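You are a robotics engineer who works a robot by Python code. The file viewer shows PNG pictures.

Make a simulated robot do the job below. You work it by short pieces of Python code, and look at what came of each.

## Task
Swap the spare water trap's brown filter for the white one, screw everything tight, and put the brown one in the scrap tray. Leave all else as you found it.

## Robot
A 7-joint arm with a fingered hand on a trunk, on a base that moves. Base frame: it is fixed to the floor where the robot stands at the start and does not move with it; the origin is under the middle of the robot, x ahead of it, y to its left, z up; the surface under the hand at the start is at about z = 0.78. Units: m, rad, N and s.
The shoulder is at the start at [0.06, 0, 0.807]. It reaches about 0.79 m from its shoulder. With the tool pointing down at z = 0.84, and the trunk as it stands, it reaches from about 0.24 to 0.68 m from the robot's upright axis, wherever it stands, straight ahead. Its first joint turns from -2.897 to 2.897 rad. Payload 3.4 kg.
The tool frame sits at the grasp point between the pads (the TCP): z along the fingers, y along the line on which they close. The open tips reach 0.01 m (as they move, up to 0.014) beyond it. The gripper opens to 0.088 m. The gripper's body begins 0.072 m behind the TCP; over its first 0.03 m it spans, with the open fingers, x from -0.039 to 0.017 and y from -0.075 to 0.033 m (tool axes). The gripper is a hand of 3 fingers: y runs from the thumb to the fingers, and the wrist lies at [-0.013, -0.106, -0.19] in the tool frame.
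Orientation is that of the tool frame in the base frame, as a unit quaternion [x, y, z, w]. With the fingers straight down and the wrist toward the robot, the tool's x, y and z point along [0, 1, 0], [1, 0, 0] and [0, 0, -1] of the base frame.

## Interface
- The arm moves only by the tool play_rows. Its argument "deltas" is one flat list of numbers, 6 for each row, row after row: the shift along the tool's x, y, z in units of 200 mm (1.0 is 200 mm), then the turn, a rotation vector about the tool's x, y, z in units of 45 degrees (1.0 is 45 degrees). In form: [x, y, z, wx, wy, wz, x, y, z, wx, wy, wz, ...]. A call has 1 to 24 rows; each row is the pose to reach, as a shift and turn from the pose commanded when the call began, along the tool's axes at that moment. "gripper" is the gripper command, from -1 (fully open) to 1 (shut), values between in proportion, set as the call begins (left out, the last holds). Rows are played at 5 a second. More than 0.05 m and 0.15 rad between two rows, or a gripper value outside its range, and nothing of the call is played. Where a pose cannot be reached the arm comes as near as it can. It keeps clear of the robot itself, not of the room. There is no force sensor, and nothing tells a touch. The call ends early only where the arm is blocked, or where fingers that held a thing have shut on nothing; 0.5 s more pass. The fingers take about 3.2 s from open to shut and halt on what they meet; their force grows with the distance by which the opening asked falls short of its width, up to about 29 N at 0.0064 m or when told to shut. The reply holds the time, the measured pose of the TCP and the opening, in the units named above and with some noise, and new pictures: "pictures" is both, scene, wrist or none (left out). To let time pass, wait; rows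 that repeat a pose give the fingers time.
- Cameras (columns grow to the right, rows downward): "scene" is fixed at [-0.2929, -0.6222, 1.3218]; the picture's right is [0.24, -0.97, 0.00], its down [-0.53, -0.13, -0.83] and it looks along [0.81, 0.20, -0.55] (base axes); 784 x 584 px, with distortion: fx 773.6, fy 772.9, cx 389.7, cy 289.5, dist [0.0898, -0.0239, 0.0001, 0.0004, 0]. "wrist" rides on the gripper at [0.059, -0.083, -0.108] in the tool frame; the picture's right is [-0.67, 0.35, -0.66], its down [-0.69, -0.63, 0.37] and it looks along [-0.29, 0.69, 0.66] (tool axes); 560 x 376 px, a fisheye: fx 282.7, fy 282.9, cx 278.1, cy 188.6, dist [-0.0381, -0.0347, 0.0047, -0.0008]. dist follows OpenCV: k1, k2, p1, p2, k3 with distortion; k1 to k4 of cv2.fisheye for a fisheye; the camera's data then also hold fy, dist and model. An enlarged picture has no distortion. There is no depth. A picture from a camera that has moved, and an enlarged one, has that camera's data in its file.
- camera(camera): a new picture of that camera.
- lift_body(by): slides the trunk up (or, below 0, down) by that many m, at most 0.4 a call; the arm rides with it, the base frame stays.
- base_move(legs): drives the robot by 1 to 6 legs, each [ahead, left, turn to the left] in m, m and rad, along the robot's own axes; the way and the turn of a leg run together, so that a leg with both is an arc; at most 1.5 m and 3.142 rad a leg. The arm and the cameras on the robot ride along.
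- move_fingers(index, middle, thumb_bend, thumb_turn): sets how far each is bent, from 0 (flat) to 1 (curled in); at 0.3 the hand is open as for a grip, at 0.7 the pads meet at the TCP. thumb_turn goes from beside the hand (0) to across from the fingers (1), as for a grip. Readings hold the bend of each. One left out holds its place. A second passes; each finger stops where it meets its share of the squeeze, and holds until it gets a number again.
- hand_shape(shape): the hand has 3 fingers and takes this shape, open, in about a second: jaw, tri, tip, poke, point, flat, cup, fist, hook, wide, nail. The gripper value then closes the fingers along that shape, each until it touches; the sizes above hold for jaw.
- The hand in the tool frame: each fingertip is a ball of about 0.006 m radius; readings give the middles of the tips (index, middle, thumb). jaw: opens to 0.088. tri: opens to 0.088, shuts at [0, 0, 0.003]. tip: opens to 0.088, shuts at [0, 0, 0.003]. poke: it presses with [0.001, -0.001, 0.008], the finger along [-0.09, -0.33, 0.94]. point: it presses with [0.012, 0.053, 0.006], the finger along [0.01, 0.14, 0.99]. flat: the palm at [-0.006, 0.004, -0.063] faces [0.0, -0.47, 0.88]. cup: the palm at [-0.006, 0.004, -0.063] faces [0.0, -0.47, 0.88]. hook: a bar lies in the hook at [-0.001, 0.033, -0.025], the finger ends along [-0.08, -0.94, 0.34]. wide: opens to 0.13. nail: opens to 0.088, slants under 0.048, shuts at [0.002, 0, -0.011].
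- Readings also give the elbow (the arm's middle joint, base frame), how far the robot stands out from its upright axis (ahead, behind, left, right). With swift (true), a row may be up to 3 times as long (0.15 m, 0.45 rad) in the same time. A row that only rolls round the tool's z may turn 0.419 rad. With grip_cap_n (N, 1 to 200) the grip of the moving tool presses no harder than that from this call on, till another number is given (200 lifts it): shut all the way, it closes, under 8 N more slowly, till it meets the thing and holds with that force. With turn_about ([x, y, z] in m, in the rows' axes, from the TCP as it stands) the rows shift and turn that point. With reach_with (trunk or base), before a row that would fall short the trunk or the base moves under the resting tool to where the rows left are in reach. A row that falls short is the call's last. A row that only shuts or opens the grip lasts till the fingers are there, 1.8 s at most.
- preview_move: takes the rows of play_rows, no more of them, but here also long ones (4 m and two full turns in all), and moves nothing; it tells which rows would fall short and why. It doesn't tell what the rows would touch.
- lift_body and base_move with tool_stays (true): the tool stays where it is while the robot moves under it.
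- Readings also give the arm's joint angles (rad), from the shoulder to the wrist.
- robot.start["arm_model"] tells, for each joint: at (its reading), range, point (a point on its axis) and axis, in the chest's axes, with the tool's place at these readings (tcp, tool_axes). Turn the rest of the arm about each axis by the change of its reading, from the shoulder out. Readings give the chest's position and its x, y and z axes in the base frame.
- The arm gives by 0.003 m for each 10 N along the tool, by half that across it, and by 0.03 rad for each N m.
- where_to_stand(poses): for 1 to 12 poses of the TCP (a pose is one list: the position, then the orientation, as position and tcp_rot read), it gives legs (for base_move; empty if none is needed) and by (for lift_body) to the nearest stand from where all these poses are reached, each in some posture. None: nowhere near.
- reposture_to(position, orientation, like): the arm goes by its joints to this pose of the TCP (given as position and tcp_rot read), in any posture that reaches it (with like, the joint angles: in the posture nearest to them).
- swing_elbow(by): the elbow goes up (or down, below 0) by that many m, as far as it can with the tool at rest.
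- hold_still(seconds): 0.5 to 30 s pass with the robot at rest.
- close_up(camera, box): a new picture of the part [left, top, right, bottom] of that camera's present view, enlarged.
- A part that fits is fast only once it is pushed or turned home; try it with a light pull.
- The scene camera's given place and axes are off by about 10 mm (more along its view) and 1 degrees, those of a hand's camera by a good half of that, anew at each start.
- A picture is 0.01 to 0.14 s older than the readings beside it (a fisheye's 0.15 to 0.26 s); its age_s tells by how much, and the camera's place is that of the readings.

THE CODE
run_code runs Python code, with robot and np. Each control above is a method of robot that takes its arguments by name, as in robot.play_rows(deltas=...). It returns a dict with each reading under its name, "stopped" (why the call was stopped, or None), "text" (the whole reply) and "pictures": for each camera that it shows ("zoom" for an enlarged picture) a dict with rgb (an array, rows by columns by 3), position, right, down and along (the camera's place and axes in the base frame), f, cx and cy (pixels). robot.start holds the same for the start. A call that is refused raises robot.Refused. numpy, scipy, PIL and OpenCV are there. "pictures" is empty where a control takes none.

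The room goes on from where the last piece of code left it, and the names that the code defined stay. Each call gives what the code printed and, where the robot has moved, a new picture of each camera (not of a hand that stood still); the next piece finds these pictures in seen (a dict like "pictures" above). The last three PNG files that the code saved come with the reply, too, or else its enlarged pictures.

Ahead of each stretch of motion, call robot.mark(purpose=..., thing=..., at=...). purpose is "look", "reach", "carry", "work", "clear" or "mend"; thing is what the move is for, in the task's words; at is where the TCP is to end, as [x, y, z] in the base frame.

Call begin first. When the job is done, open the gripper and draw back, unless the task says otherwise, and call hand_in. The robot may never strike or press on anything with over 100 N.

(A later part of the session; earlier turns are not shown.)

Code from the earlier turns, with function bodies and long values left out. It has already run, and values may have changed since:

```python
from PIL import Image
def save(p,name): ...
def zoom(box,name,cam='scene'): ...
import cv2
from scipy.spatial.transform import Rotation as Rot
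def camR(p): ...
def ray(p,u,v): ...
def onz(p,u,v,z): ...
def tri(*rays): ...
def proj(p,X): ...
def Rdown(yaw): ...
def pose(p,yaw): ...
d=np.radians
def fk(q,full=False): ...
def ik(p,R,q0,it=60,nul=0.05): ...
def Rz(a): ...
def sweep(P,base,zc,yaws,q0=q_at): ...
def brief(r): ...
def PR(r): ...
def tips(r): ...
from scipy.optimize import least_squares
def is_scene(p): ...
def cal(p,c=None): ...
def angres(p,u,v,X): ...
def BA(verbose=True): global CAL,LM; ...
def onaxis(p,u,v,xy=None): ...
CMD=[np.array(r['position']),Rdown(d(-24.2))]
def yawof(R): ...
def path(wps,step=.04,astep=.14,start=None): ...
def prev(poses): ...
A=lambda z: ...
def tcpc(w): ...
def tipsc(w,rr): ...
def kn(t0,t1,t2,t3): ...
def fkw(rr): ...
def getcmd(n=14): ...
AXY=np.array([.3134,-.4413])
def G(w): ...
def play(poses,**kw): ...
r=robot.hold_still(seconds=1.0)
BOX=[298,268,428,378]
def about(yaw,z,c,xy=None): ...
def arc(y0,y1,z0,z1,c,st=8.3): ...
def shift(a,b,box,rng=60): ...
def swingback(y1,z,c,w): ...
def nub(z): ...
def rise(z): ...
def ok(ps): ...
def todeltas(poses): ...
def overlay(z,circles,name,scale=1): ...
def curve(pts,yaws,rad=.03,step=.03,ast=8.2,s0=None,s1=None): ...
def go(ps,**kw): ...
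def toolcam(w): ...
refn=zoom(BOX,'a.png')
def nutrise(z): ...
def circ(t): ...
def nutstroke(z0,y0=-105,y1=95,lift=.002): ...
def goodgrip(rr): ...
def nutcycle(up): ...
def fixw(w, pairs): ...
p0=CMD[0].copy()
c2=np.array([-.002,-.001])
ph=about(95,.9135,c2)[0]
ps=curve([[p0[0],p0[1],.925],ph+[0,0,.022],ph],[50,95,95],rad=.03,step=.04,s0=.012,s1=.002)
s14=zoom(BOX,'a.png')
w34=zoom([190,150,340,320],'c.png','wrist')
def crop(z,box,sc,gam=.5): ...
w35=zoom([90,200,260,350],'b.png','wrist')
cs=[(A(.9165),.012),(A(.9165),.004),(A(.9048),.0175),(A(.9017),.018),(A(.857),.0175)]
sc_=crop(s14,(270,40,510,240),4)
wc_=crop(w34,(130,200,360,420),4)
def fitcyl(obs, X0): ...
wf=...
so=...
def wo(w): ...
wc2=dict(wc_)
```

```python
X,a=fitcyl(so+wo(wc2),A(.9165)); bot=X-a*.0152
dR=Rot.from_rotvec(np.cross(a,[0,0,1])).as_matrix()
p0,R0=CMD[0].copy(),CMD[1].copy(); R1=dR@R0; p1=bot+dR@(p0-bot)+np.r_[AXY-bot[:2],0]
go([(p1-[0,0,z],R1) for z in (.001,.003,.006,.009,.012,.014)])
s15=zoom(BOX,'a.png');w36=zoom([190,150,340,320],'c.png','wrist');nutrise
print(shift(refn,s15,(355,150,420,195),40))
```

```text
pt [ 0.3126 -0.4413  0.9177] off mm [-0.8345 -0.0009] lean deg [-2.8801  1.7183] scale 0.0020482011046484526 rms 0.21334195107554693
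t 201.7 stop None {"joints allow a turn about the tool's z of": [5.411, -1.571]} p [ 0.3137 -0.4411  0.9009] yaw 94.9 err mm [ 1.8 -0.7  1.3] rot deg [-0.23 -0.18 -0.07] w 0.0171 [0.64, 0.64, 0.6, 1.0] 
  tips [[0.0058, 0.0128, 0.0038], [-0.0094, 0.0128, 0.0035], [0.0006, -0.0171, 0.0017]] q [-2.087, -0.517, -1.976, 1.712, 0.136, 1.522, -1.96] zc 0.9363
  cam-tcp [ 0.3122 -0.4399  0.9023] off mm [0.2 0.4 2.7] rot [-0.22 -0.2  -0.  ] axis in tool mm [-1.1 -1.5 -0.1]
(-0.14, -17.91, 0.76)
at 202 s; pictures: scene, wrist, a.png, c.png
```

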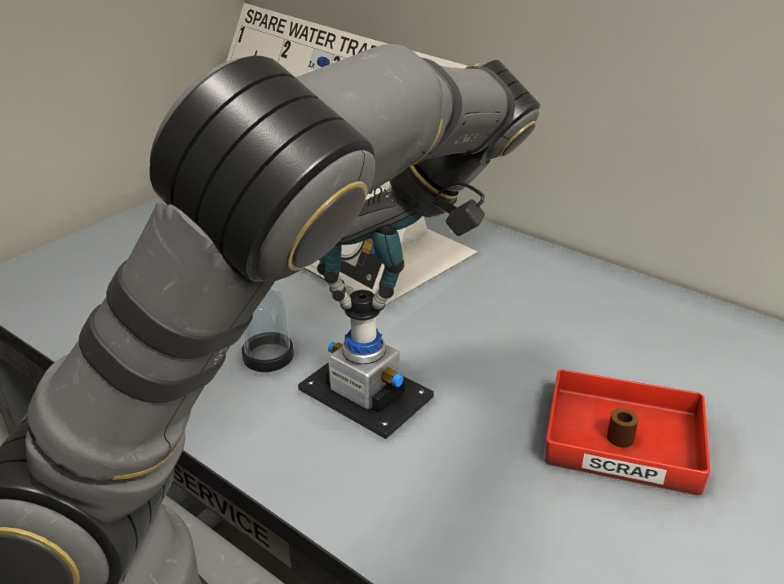

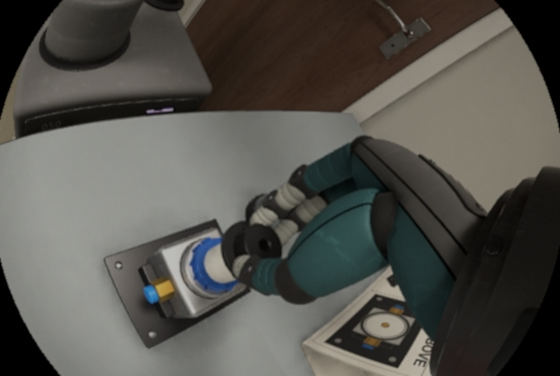

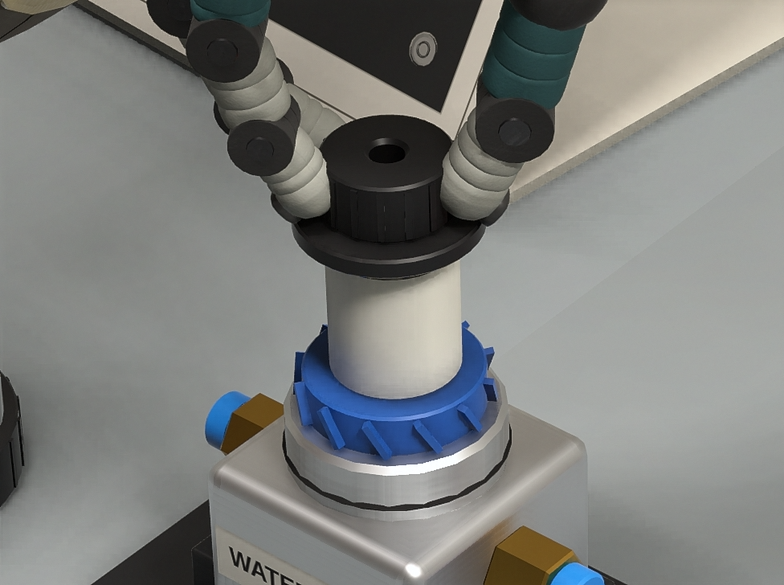

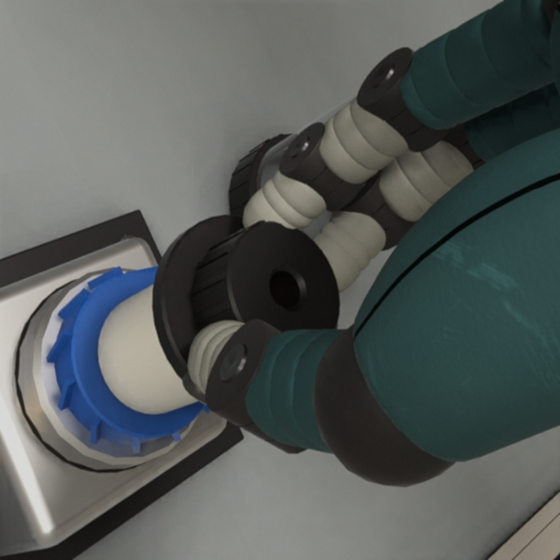

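```python
CA=np.r_[AXY-[.0006,.0002],0]
def spin(ang,dz,st=8.34):
    n=int(np.ceil(abs(ang)/st)); p0,R0=CMD
    return [(CA+Rz(d(ang*i/n))@(p0-CA)+[0,0,dz*i/n],Rz(d(ang*i/n))@R0) for i in range(1,n+1)]
def nuth(z):
    def topedge(z):
        f=np.asarray(z['rgb']).astype(float)[100:150,388:402].mean((1,2)); i=f.argmax(); th=(f[i]+np.median(f[36:44]))/2
        while f[i+1]>th: i+=1
        return 100+i+(f[i]-th)/(f[i]-f[i+1])
    f=np.asarray(z['rgb']).astype(float)[255:320,378:402].mean((1,2)); g=np.diff(f); i=g.argmax(); bot=255+i+.5+(g[i-1]-g[i+1])/(2*(g[i-1]-2*g[i]+g[i+1]))
    s=shift(refn,z,(360,150,416,190),30); h=(296-bot)/4.4
    print('nut height mm: flange %.2f hole %.2f dx %.1f'%(h,-s[1]/4.55,s[0])); return h
nuth(s15)
robot.mark(purpose='work',thing="screw the black nut tight",at=list(map(float,A(.899))))
go(spin(-200,-.0006)); goodgrip(r)
s16=zoom(BOX,'a.png');w36=zoom([190,150,340,320],'c.png','wrist');h=nuth(s16)
```

```text
nut height mm: flange 3.69 hole 3.94 dx -0.1
t 207.0 stop None {"joints allow a turn about the tool's z of": [2.094, -1.222]} p [ 0.3142 -0.4426  0.8996] yaw -105.0 err mm [1.  0.3 0.6] rot deg [-0.39 -0.38  0.05] w 0.0169 [0.64, 0.64, 0.6, 1.0] 
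  tips [[0.0063, 0.0127, 0.0032], [-0.0094, 0.0128, 0.0035], [0.0002, -0.0168, 0.002]] q [-1.569, 1.583, -2.061, 2.08, 0.866, 1.484, 0.784] zc 0.9353
  cam-tcp [ 0.3139 -0.4419  0.9003] off mm [0.7 1.  1.3] rot [-0.28 -0.37  0.08] axis in tool mm [-0.7 -0.4 -0.1]
grip True (array([-0.0016, -0.001 ]), np.float64(0.015867495184971787))
nut height mm: flange 3.71 hole 3.50 dx -0.9
at 207 s; pictures: scene, wrist, a.png, c.png
```

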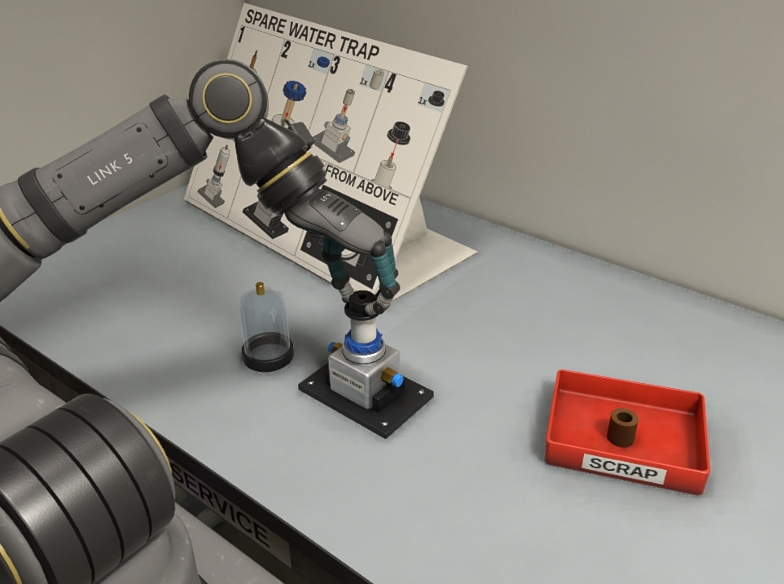

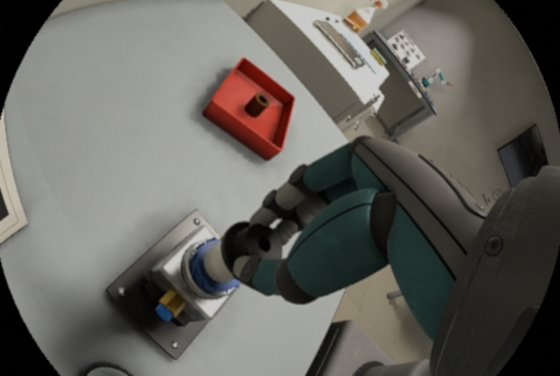

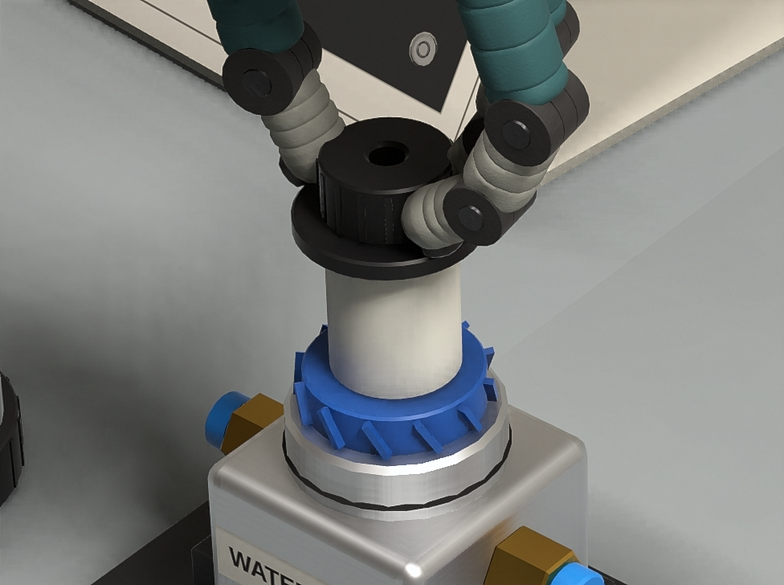

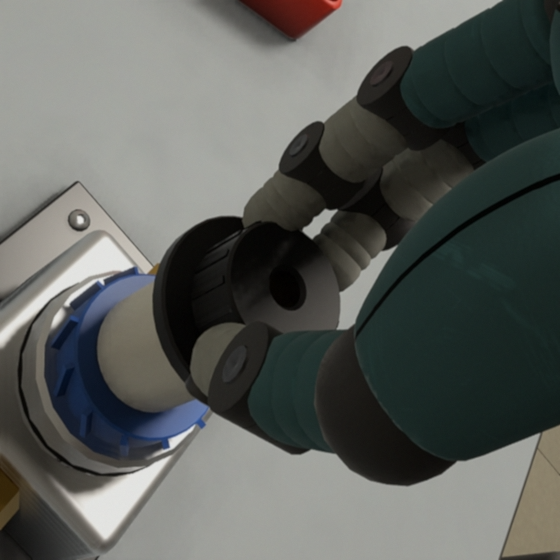

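```python
print(r['elbow'])
def swingback(y1,z,c,w,off=(0,0,0)):
    y0=yawof(CMD[1]); p1,R1=about(y1,z,c); p1=p1-np.array(off); s=np.sign(y1-y0); ya=y0+s*7
    n=int(np.ceil(abs(y1-ya)/22.))
    return play([tuple(CMD)]+[(p1,Rdown(d(ya+(y1-ya)*i/n))) for i in range(n+1)],gripper=G(w))
def nutin(h,ang=-200):
    z0=.8988+h*1e-3
    swingback(95,z0,[-.001,0],.042,off=(.0005,-.0003,0))
    play([tuple(CMD)],gripper=1); assert goodgrip(r)
    za=zoom(BOX,'a.png'); nuth(za)
    go(spin(ang,ang/360*.001-.0003)); goodgrip(r); print(r['elbow'])
    z=zoom(BOX,'b.png'); return nuth(z)
h=nutin(3.5)
```

```text
[0.1354, -0.1139, 0.9512]
t 210.8 stop None {"joints allow a turn about the tool's z of": [5.411, -1.571]} p [ 0.3131 -0.4403  0.9008] yaw 95.3 err mm [ 1.2  0.8 -1.5] rot deg [-0.11 -0.    0.27] w 0.0418 [0.51, 0.51, 0.51, 1.0] 
  tips [[0.0043, 0.0272, 0.0019], [-0.0085, 0.0268, 0.0033], [0.0001, -0.027, 0.0028]] q [-2.049, -0.461, -1.958, 1.752, 0.164, 1.484, -2.014] zc 0.9362
  cam-tcp [ 0.3124 -0.4398  0.9024] off mm [0.5 1.3 0.1] rot [-0.02 -0.02  0.41] axis in tool mm [-0.8 -1.6  0. ]
t 212.8 stop None {"joints allow a turn about the tool's z of": [5.411, -1.571]} p [ 0.3129 -0.44    0.9012] yaw 95.0 err mm [ 1.   1.1 -1.1] rot deg [0.   0.   0.04] w 0.0151 [0.64, 0.65, 0.59, 1.0] 
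  tips [[0.0056, 0.0114, 0.0036], [-0.01, 0.0126, 0.0031], [0.0, -0.0184, 0.0031]] q [-2.047, -0.457, -1.958, 1.754, 0.168, 1.482, -2.011] zc 0.9362
  cam-tcp [ 0.3127 -0.4394  0.9019] off mm [ 0.8  1.7 -0.4] rot [-0.16  0.11  0.02] axis in tool mm [-0.5 -1.9  0. ]
grip True (array([-0.0033, -0.0024]), np.float64(0.016383695067628837))
nut height mm: flange 3.70 hole 3.37 dx -0.3
t 218.2 stop None {"joints allow a turn about the tool's z of": [1.92, -5.061]} p [ 0.3134 -0.4414  0.9023] yaw -105.2 err mm [-0.1  0.8  0.9] rot deg [-0.39 -0.3  -0.17] w 0.0148 [0.63, 0.63, 0.61, 1.0] 
  tips [[0.0065, 0.0129, 0.0039], [-0.009, 0.0128, 0.0036], [-0.0001, -0.017, 0.0032]] q [-1.527, 1.562, -2.058, 2.039, 0.86, 1.531, 0.75] zc 0.9366
  cam-tcp [ 0.3153 -0.442   0.9014] off mm [ 1.8  0.2 -0. ] rot [-0.33 -0.19 -0.08] axis in tool mm [-2.  -0.1 -0. ]
grip True (array([-0.0012, -0.0011]), np.float64(0.015947697712345773))
[0.1503, -0.1221, 0.9567]
nut height mm: flange 3.10 hole 2.87 dx -0.7
at 218 s; pictures: scene, wrist, a.png, b.png
```

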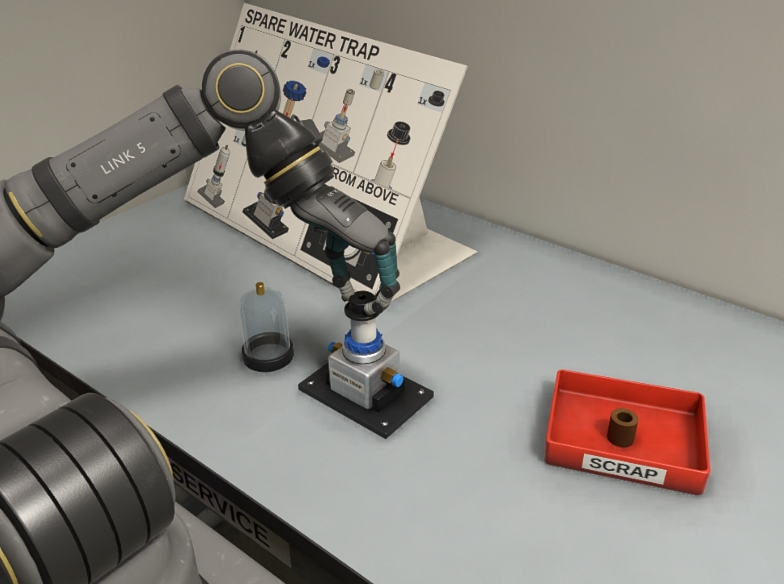

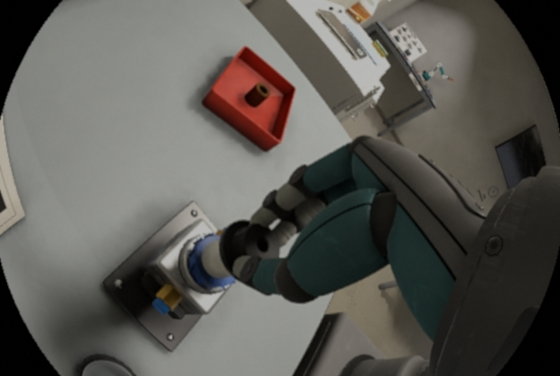

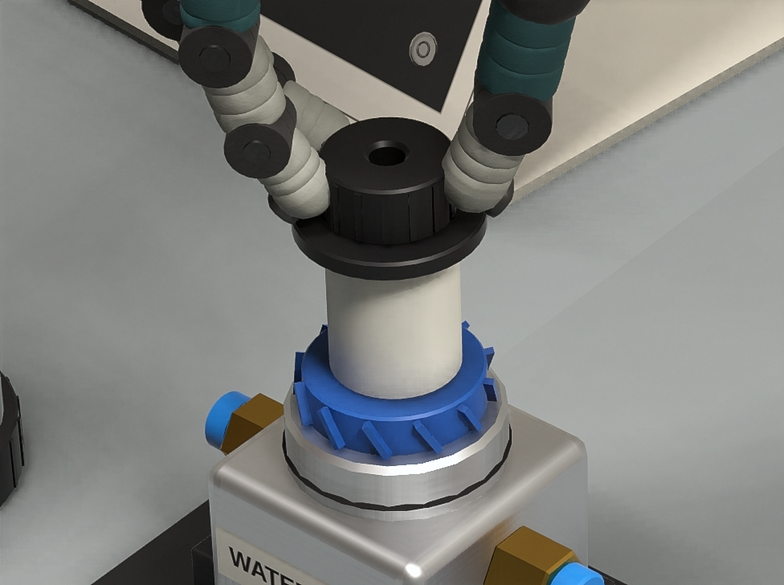

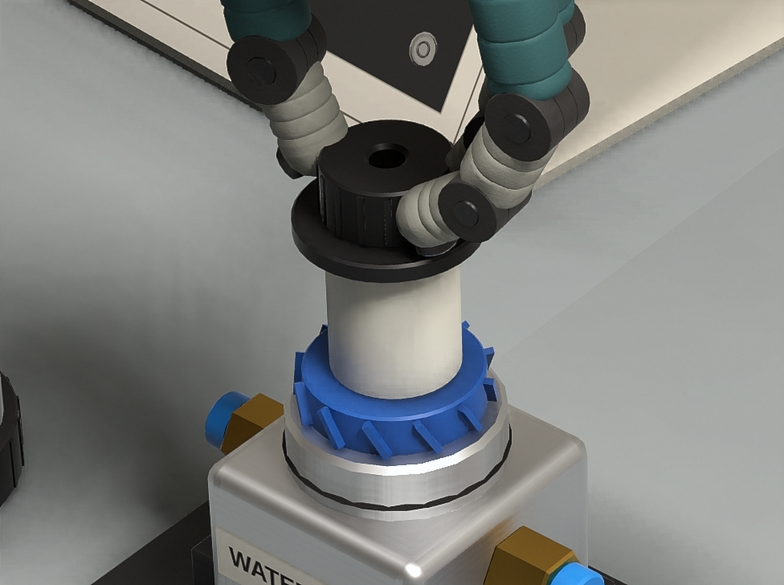

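```python
def nutin(h,ang=-200,cap=None):
    z0=.8985+h*1e-3
    swingback(95,z0,[-.001,0],.042,off=(.0005,.0005,0))
    play([tuple(CMD)],gripper=1,**({'grip_cap_n':cap} if cap else {})); assert goodgrip(r)
    go(spin(ang,ang/360*.001-.0003)); assert goodgrip(r); print(r['elbow'])
    z=zoom(BOX,'b.png'); return nuth(z)
for i in range(4):
    h0=h; h=nutin(h0)
    if not .3<h0-h<.85: break
w36=zoom([190,150,340,320],'c.png','wrist')
```

```text
t 222.0 stop None {"joints allow a turn about the tool's z of": [5.411, -1.571]} p [ 0.3127 -0.4417  0.9007] yaw 95.0 err mm [ 0.8  0.2 -0.9] rot deg [0.   0.   0.04] w 0.0422 [0.51, 0.51, 0.51, 1.0] 
  tips [[0.0055, 0.0268, 0.003], [-0.009, 0.0274, 0.0029], [0.0001, -0.0282, 0.0021]] q [-2.047, -0.471, -1.958, 1.745, 0.155, 1.484, -2.009] zc 0.9363
  cam-tcp [ 0.3132 -0.4419  0.9007] off mm [ 1.3  0.  -0.9] rot [-0.01  0.05  0.24] axis in tool mm [-0.3  0.5 -0. ]
t 223.6 stop None {"joints allow a turn about the tool's z of": [5.411, -1.571]} p [ 0.3126 -0.4437  0.9014] yaw 94.9 err mm [ 0.7 -1.8 -0.2] rot deg [ 0.11  0.   -0.07] w 0.0194 [0.62, 0.63, 0.6, 1.0] 
  tips [[0.0046, 0.0147, 0.0035], [-0.01, 0.0146, 0.0027], [0.0009, -0.0175, 0.0019]] q [-2.046, -0.469, -1.957, 1.747, 0.159, 1.484, -2.009] zc 0.9363
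  cam-tcp [ 0.3142 -0.4403  0.9011] off mm [ 2.3  1.6 -0.5] rot [0.03 0.02 0.02] axis in tool mm [ 0.9 -1.  -0. ]
grip True (array([-0.0026, -0.0008]), np.float64(0.01707544676379436))
t 228.9 stop None {"joints allow a turn about the tool's z of": [1.92, -5.061]} p [ 0.3144 -0.4404  0.9008] yaw -105.4 err mm [0.6 1.  0.1] rot deg [-0.51 -0.39 -0.4 ] w 0.0184 [0.62, 0.63, 0.61, 1.0] 
  tips [[0.006, 0.015, 0.0019], [-0.0084, 0.0141, 0.003], [0.0018, -0.0159, 0.0018]] q [-1.531, 1.567, -2.058, 2.04, 0.86, 1.532, 0.757] zc 0.9362
  cam-tcp [ 0.3142 -0.4407  0.9006] off mm [ 0.4  0.7 -0.1] rot [-0.38 -0.44 -0.39] axis in tool mm [-0.6  0.8 -0. ]
grip True (array([-0.0003,  0.0001]), np.float64(0.016157434608000013))
[0.1484, -0.121, 0.9529]
nut height mm: flange 2.59 hole 2.41 dx -0.3
t 232.8 stop None {"joints allow a turn about the tool's z of": [5.411, -1.571]} p [ 0.3117 -0.441   0.9001] yaw 95.3 err mm [-0.2  0.9 -1. ] rot deg [0.11 0.   0.27] w 0.0422 [0.51, 0.51, 0.5, 1.0] 
  tips [[0.0058, 0.0269, 0.0038], [-0.0091, 0.0272, 0.003], [0.0001, -0.0268, 0.0018]] q [-2.028, -0.487, -1.927, 1.751, 0.14, 1.48, -1.997] zc 0.9357
  cam-tcp [ 0.3139 -0.4396  0.9008] off mm [ 2.   2.3 -0.3] rot [ 0.05 -0.08  0.41] axis in tool mm [ 0.6 -1.6 -0. ]
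t 234.7 stop None {"joints allow a turn about the tool's z of": [5.411, -1.571]} p [ 0.3115 -0.4409  0.9001] yaw 94.9 err mm [-0.4  1.  -1. ] rot deg [ 0.11  0.   -0.07] w 0.0181 [0.63, 0.63, 0.6, 1.0] 
  tips [[0.0052, 0.0145, 0.0029], [-0.0086, 0.0128, 0.0027], [0.0003, -0.0169, 0.0019]] q [-2.026, -0.483, -1.927, 1.752, 0.141, 1.478, -1.995] zc 0.9357
  cam-tcp [ 0.3129 -0.4402  0.9002] off mm [ 1.   1.7 -0.9] rot [-0.11 -0.01  0.1 ] axis in tool mm [-0.4 -1.2  0. ]
grip True (array([ 0.0001, -0.0008]), np.float64(0.016118500112580664))
t 240.0 stop None {"joints allow a turn about the tool's z of": [1.92, -5.061]} p [ 0.3142 -0.442   0.8997] yaw -105.1 err mm [ 0.4 -0.6 -0.5] rot deg [-0.36 -0.07 -0.06] w 0.0168 [0.62, 0.63, 0.61, 1.0] 
  tips [[0.0057, 0.0145, 0.0036], [-0.0089, 0.0131, 0.0026], [0.0003, -0.0164, 0.0023]] q [-1.52, 1.576, -2.063, 2.037, 0.869, 1.541, 0.744] zc 0.9341
  cam-tcp [ 0.3146 -0.4407  0.9009] off mm [0.8 0.7 0.7] rot [-0.37 -0.07  0.07] axis in tool mm [-1.   0.8  0. ]
grip True (array([-0.0002, -0.0004]), np.float64(0.016025295399690675))
[0.1476, -0.1207, 0.9517]
nut height mm: flange 1.99 hole 1.79 dx -0.3
t 244.0 stop None {"joints allow a turn about the tool's z of": [5.411, -1.571]} p [ 0.3133 -0.4424  0.9007] yaw 95.0 err mm [ 1.4 -0.5  0.2] rot deg [ 0.   -0.11  0.04] w 0.0419 [0.51, 0.51, 0.52, 1.0] 
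  tips [[0.0048, 0.027, 0.0031], [-0.0103, 0.0267, 0.0035], [0.0002, -0.0277, 0.002]] q [-2.028, -0.487, -1.927, 1.754, 0.136, 1.477, -1.993] zc 0.9371
  cam-tcp [ 0.3137 -0.4403  0.9   ] off mm [ 1.8  1.5 -0.5] rot [-0.16 -0.02  0.12] axis in tool mm [ 0.4 -0.9  0. ]
t 246.1 stop None {"joints allow a turn about the tool's z of": [5.411, -1.571]} p [ 0.3134 -0.4424  0.9009] yaw 94.9 err mm [ 1.5 -0.5  0.4] rot deg [-0.11 -0.   -0.07] w 0.0184 [0.62, 0.63, 0.61, 1.0] 
  tips [[0.0042, 0.0149, 0.0036], [-0.0093, 0.0138, 0.0034], [0.0004, -0.0169, 0.0028]] q [-2.026, -0.485, -1.927, 1.754, 0.14, 1.475, -1.991] zc 0.9371
  cam-tcp [ 0.3147 -0.4398  0.9005] off mm [2.8 2.  0.1] rot [-0.16  0.01 -0.1 ] axis in tool mm [ 1.4 -1.3  0. ]
grip True (array([-0.0013, -0.0006]), np.float64(0.016426177748935664))
t 251.4 stop None {"joints allow a turn about the tool's z of": [1.92, -5.061]} p [ 0.3142 -0.4404  0.9004] yaw -105.1 err mm [0.4 1.  0.8] rot deg [-0.39 -0.3  -0.06] w 0.0195 [0.62, 0.62, 0.62, 1.0] 
  tips [[0.0066, 0.0152, 0.0027], [-0.0097, 0.015, 0.0042], [-0.0004, -0.0146, 0.0014]] q [-1.522, 1.585, -2.058, 2.04, 0.88, 1.541, 0.749] zc 0.9368
  cam-tcp [ 0.3146 -0.4389  0.8994] off mm [ 0.9  2.5 -0.2] rot [-0.28 -0.07 -0.11] axis in tool mm [-0.6  2.6  0. ]
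grip True (array([-0.0014,  0.0014]), np.float64(0.01598281355833372))
[0.1529, -0.119, 0.9514]
nut height mm: flange 1.45 hole 1.29 dx -0.1
t 255.3 stop None {"joints allow a turn about the tool's z of": [5.411, -1.571]} p [ 0.3132 -0.441   0.8993] yaw 95.2 err mm [ 1.3  0.9 -0.7] rot deg [-0.11 -0.12  0.16] w 0.0419 [0.51, 0.51, 0.5, 1.0] 
  tips [[0.0055, 0.0269, 0.0025], [-0.01, 0.0276, 0.0038], [0.0004, -0.0274, 0.0024]] q [-2.012, -0.511, -1.892, 1.756, 0.11, 1.466, -1.969] zc 0.937
  cam-tcp [ 0.3145 -0.4392  0.8974] off mm [ 2.6  2.7 -2.5] rot [-0.32 -0.04  0.13] axis in tool mm [ 1.3 -2.   0. ]
t 257.3 stop None {"joints allow a turn about the tool's z of": [5.411, -1.571]} p [ 0.3134 -0.4413  0.8995] yaw 95.2 err mm [ 1.5  0.6 -0.5] rot deg [-0.11 -0.12  0.16] w 0.0186 [0.62, 0.64, 0.6, 1.0] 
  tips [[0.0049, 0.0145, 0.0032], [-0.0088, 0.0126, 0.0027], [-0.0008, -0.0171, 0.0022]] q [-2.012, -0.513, -1.894, 1.756, 0.11, 1.468, -1.97] zc 0.937
  cam-tcp [ 0.3148 -0.4396  0.8977] off mm [ 2.9  2.3 -2.2] rot [-0.24 -0.1   0.1 ] axis in tool mm [ 1.5 -1.6  0. ]
grip True (array([ 0.0001, -0.0009]), np.float64(0.01618186283442406))
t 262.6 stop None {"joints allow a turn about the tool's z of": [1.92, -5.061]} p [ 0.3132 -0.4411  0.8976] yaw -104.9 err mm [-0.6  0.3 -1.5] rot deg [-0.42 -0.52  0.07] w 0.0175 [0.61, 0.64, 0.61, 1.0] 
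  tips [[0.0049, 0.0145, 0.0032], [-0.0105, 0.0125, 0.0026], [0.0008, -0.0162, 0.0021]] q [-1.529, 1.576, -2.059, 2.047, 0.874, 1.532, 0.747] zc 0.9357
  cam-tcp [ 0.3147 -0.4401  0.899 ] off mm [ 0.9  1.4 -0.1] rot [-0.32 -0.61  0.03] axis in tool mm [-1.   1.5 -0. ]
grip True (array([-0.001 , -0.0003]), np.float64(0.015966744038919758))
[0.1481, -0.1228, 0.9536]
nut height mm: flange 0.85 hole 0.75 dx -0.0
at 263 s; pictures: scene, wrist, b.png, c.png
```

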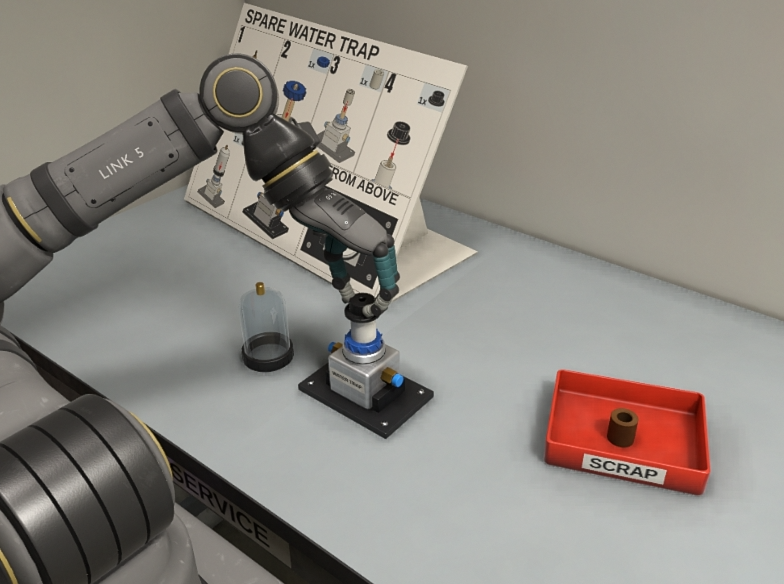

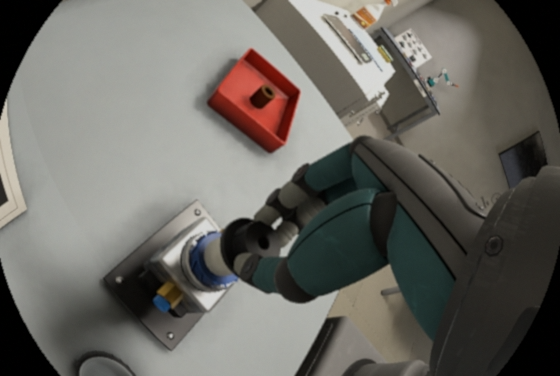

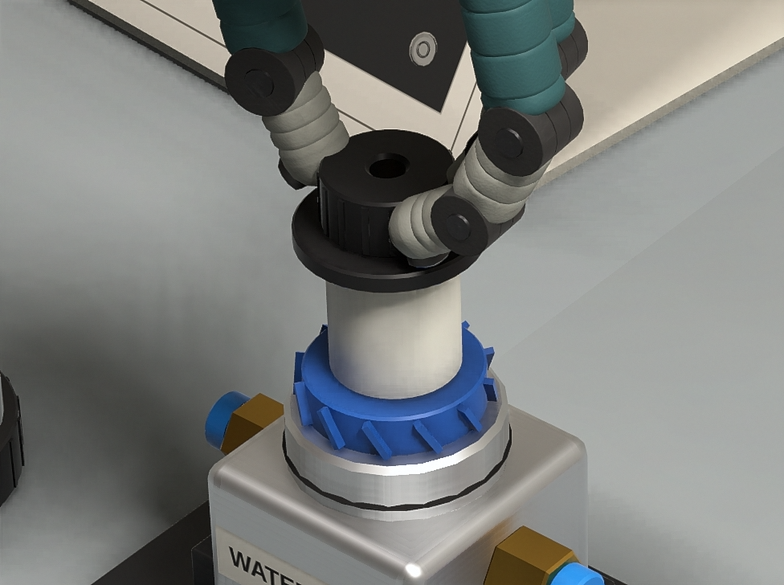

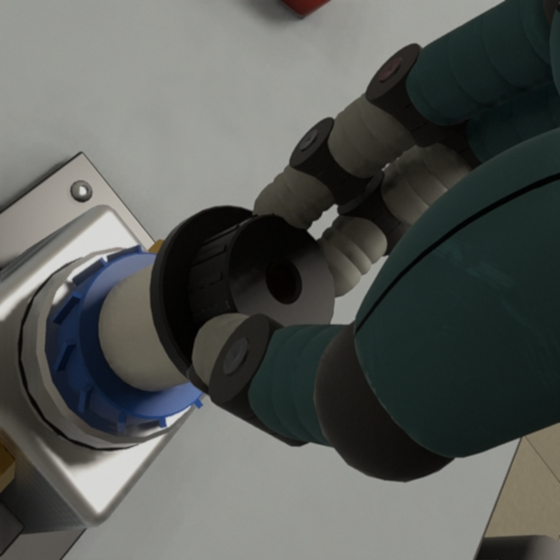

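```python
h=nutin(h)
w36=zoom([190,150,340,320],'c.png','wrist')
```

```text
t 266.5 stop None {"joints allow a turn about the tool's z of": [5.411, -1.571]} p [ 0.3131 -0.4426  0.8989] yaw 95.3 err mm [ 1.2 -0.7 -0.4] rot deg [0.   0.   0.27] w 0.0425 [0.5, 0.51, 0.5, 1.0] 
  tips [[0.0056, 0.0267, 0.0029], [-0.0085, 0.0274, 0.0025], [0.0002, -0.0282, 0.002]] q [-2.03, -0.496, -1.929, 1.752, 0.131, 1.473, -1.995] zc 0.9362
  cam-tcp [ 0.313  -0.4427  0.8987] off mm [ 1.1 -0.8 -0.6] rot [-0.11 -0.13  0.37] axis in tool mm [-0.5  1.4 -0. ]
t 268.7 stop None {"joints allow a turn about the tool's z of": [5.411, -1.571]} p [ 0.3135 -0.4425  0.8991] yaw 94.9 err mm [ 1.6 -0.6 -0.2] rot deg [ 0.    0.   -0.07] w 0.02 [0.62, 0.63, 0.61, 1.0] 
  tips [[0.0053, 0.0161, 0.003], [-0.0099, 0.0145, 0.0029], [-0.0001, -0.0157, 0.0018]] q [-2.03, -0.494, -1.929, 1.752, 0.133, 1.473, -1.991] zc 0.9362
  cam-tcp [ 0.3141 -0.4423  0.8989] off mm [ 2.1 -0.4 -0.4] rot [-0.04  0.    0.12] axis in tool mm [ 0.6  1.1 -0. ]
grip True (array([-0.0008,  0.0008]), np.float64(0.0164860482142267))
t 274.0 stop None {"joints allow a turn about the tool's z of": [1.92, -5.061]} p [ 0.3138 -0.44    0.8975] yaw -105.1 err mm [ 0.   1.4 -1. ] rot deg [-0.61 -0.27 -0.06] w 0.018 [0.61, 0.63, 0.62, 1.0] 
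  tips [[0.0056, 0.015, 0.0041], [-0.0099, 0.0147, 0.0034], [0.0008, -0.0153, 0.0023]] q [-1.522, 1.599, -2.063, 2.047, 0.89, 1.546, 0.744] zc 0.937
  cam-tcp [ 0.3141 -0.4401  0.8983] off mm [ 0.3  1.4 -0.2] rot [-0.5  -0.34 -0.08] axis in tool mm [-0.3  1.4  0. ]
grip True (array([-0.0019,  0.0007]), np.float64(0.016176741350559083))
[0.1494, -0.1203, 0.9492]
nut height mm: flange 0.33 hole 0.16 dx 0.2
at 274 s; pictures: scene, wrist, b.png, c.png
```

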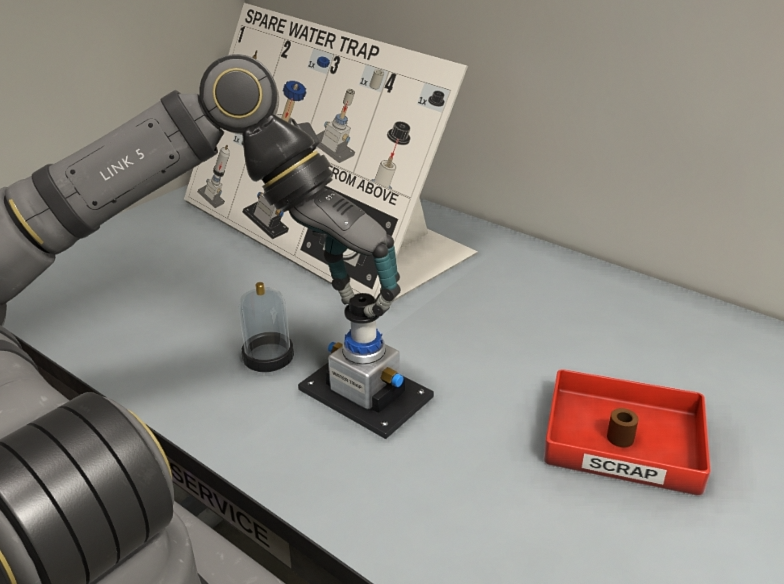

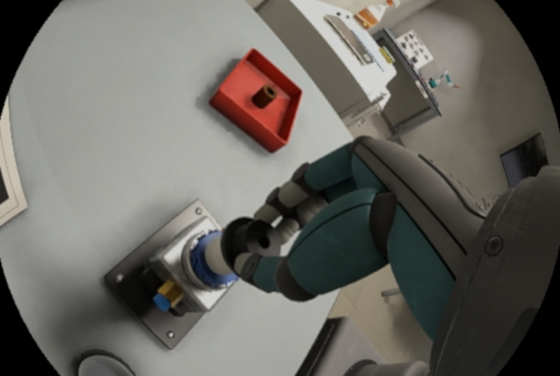

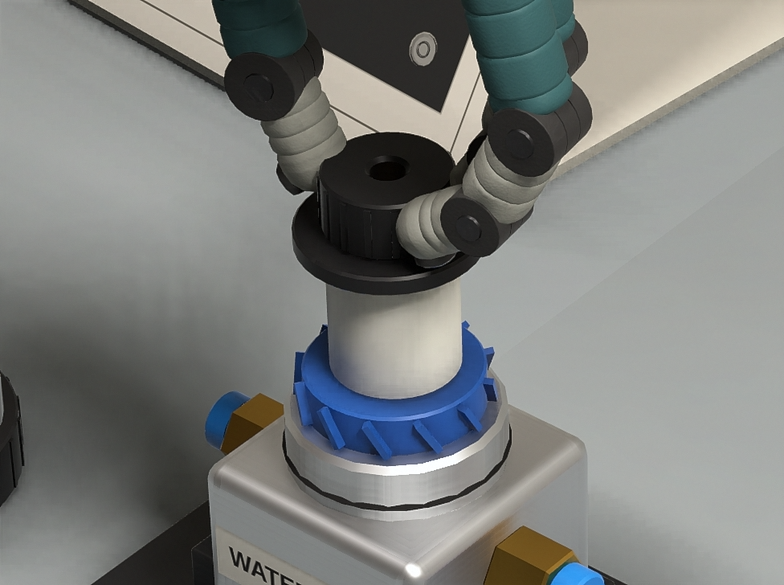

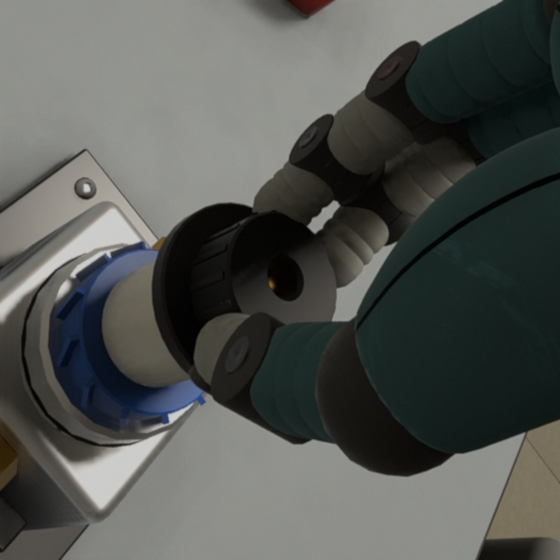

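```python
def unwrap(z,rad,z0,z1,a0,a1,C=None):
    C=AXY if C is None else C
    an=d(np.arange(a0,a1,.25)); zz=np.linspace(z1,z0,60); Aa,Z=np.meshgrid(an,zz)
    P=proj(cal(z),np.c_[C[0]+rad*np.cos(Aa.ravel()),C[1]+rad*np.sin(Aa.ravel()),Z.ravel()]).astype(np.float32)
    im=cv2.remap(np.asarray(z['rgb']).astype(np.uint8),P[:,0].reshape(Aa.shape),P[:,1].reshape(Aa.shape),cv2.INTER_CUBIC)
    return (np.clip(im/110.,0,1)**.8*255).astype(np.uint8)
NB=[190,150,340,320]
swingback(20,.8988,[-.001,0],.042,off=(.0008,.0005,0))
play([tuple(CMD)],gripper=1,grip_cap_n=18); assert goodgrip(r)
T=[(zoom(BOX,'b.png'),zoom(NB,'c.png','wrist'))]
go(spin(-70,-.0004,st=7)); goodgrip(r)
T.append((zoom(BOX,'b.png'),zoom(NB,'c.png','wrist')))
def showT():
    Image.fromarray(np.vstack([unwrap(s,.0127,.889,.9,125,265) for s in [refn]+[t[0] for t in T]])).resize((1120,120*(len(T)+1))).save('a.png')
    Image.fromarray(np.hstack([crop(t[1],(140,170,360,420),2,.6)['rgb'] for t in T[-3:]])).save('c.png')
showT();nuth(T[-1][0])
```

```text
t 277.3 stop None {"joints allow a turn about the tool's z of": [4.189, -2.967]} p [ 0.3131 -0.4398  0.8988] yaw 20.1 err mm [0.8 1.1 0. ] rot deg [ 0.06 -0.32  0.11] w 0.0406 [0.5, 0.51, 0.52, 1.0] 
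  tips [[0.005, 0.0276, 0.0041], [-0.009, 0.0273, 0.0031], [0.0001, -0.028, 0.0022]] q [-1.747, 0.548, -2.147, 2.29, 1.182, 1.204, -1.686] zc 0.9358
  cam-tcp [ 0.3132 -0.4393  0.8996] off mm [0.9 1.6 0.8] rot [-0.08 -0.18  0.16] axis in tool mm [-2.  -0.5  0. ]
t 279.3 stop None {"joints allow a turn about the tool's z of": [4.189, -2.967]} p [ 0.3131 -0.4394  0.8986] yaw 20.0 err mm [ 0.8  1.5 -0.2] rot deg [-0.04 -0.25 -0.05] w 0.016 [0.63, 0.63, 0.61, 1.0] 
  tips [[0.0042, 0.0136, 0.0045], [-0.0093, 0.0137, 0.0031], [0.0003, -0.0151, 0.0015]] q [-1.749, 0.55, -2.147, 2.29, 1.183, 1.204, -1.684] zc 0.9359
  cam-tcp [ 0.3136 -0.4393  0.8989] off mm [1.3 1.6 0.1] rot [-0.12 -0.22  0.06] axis in tool mm [-1.8 -0.9  0. ]
grip True (array([-0.0027, -0.0001]), np.float64(0.015303452483057088))
t 281.9 stop None {"joints allow a turn about the tool's z of": [2.967, -4.189]} p [ 0.3152 -0.4406  0.898 ] yaw -50.2 err mm [ 2.   0.2 -0.4] rot deg [-0.5  -0.3  -0.23] w 0.0136 [0.62, 0.63, 0.61, 1.0] 
  tips [[0.0069, 0.0134, 0.0042], [-0.0093, 0.0137, 0.0031], [0.0007, -0.0151, 0.002]] q [-1.801, 1.3, -2.115, 2.386, 1.159, 1.086, -0.283] zc 0.9359
  cam-tcp [ 0.315  -0.4395  0.8989] off mm [1.8 1.3 0.5] rot [-0.32 -0.38 -0.13] axis in tool mm [-2.4  0.4  0. ]
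grip True (array([-0.0014,  0.0003]), np.float64(0.015539958791209074))
nut height mm: flange 0.13 hole -0.13 dx 0.0
at 282 s; pictures: scene, wrist, b.png, a.png, c.png
```

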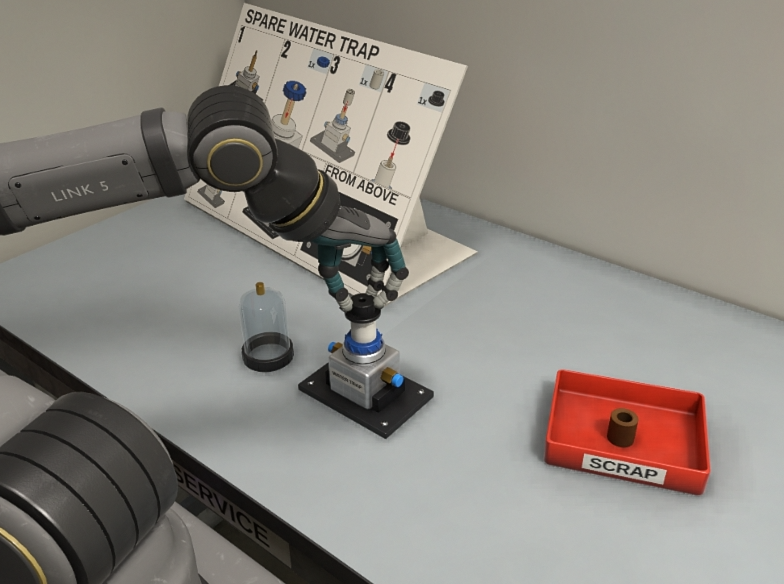

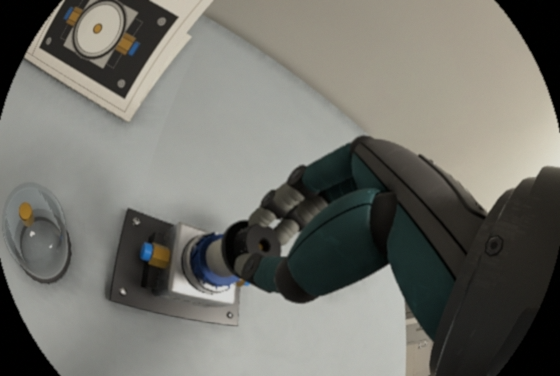

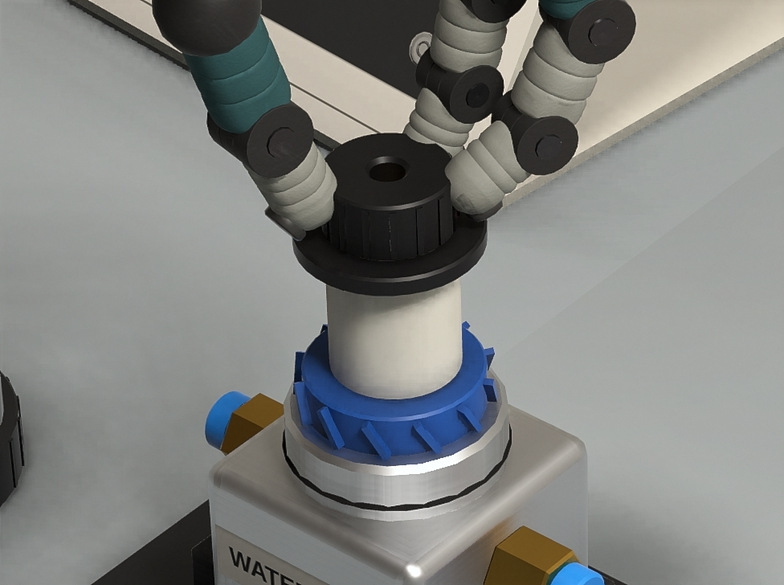

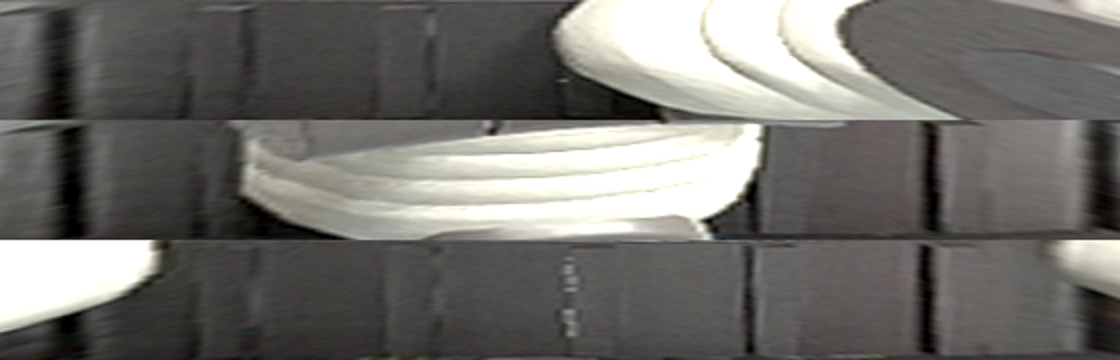

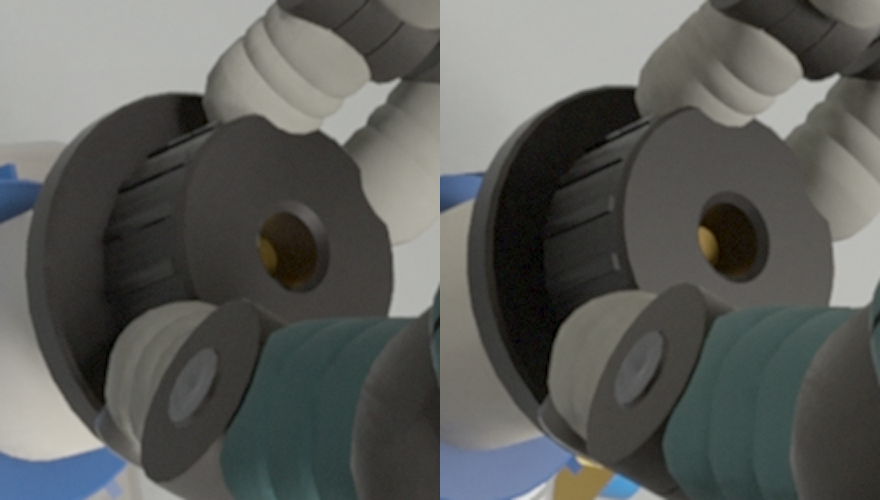

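```python
go(spin(-33,-.0001,st=5)); goodgrip(r)
T.append((zoom(BOX,'b.png'),zoom(NB,'c.png','wrist')));showT();nuth(T[-1][0])
```

```text
t 283.8 stop None {"joints allow a turn about the tool's z of": [2.269, -4.712]} p [ 0.3174 -0.4409  0.8974] yaw -82.8 err mm [ 3.9  0.2 -0.9] rot deg [-0.32 -0.48  0.22] w 0.0137 [0.64, 0.62, 0.62, 1.0] 
  tips [[0.006, 0.0112, 0.0036], [-0.0089, 0.0153, 0.0027], [0.002, -0.014, 0.0014]] q [-1.656, 1.517, -2.068, 2.203, 0.979, 1.321, 0.382] zc 0.9362
  cam-tcp [ 0.3171 -0.441   0.8984] off mm [3.6 0.1 0.1] rot [-0.27 -0.47  0.32] axis in tool mm [-3.7 -0.2 -0. ]
grip False (array([-0.0051,  0.    ]), np.float64(0.015727874591884426))
nut height mm: flange 0.09 hole -0.19 dx 0.4
at 284 s; pictures: scene, wrist, b.png, a.png, c.png
```

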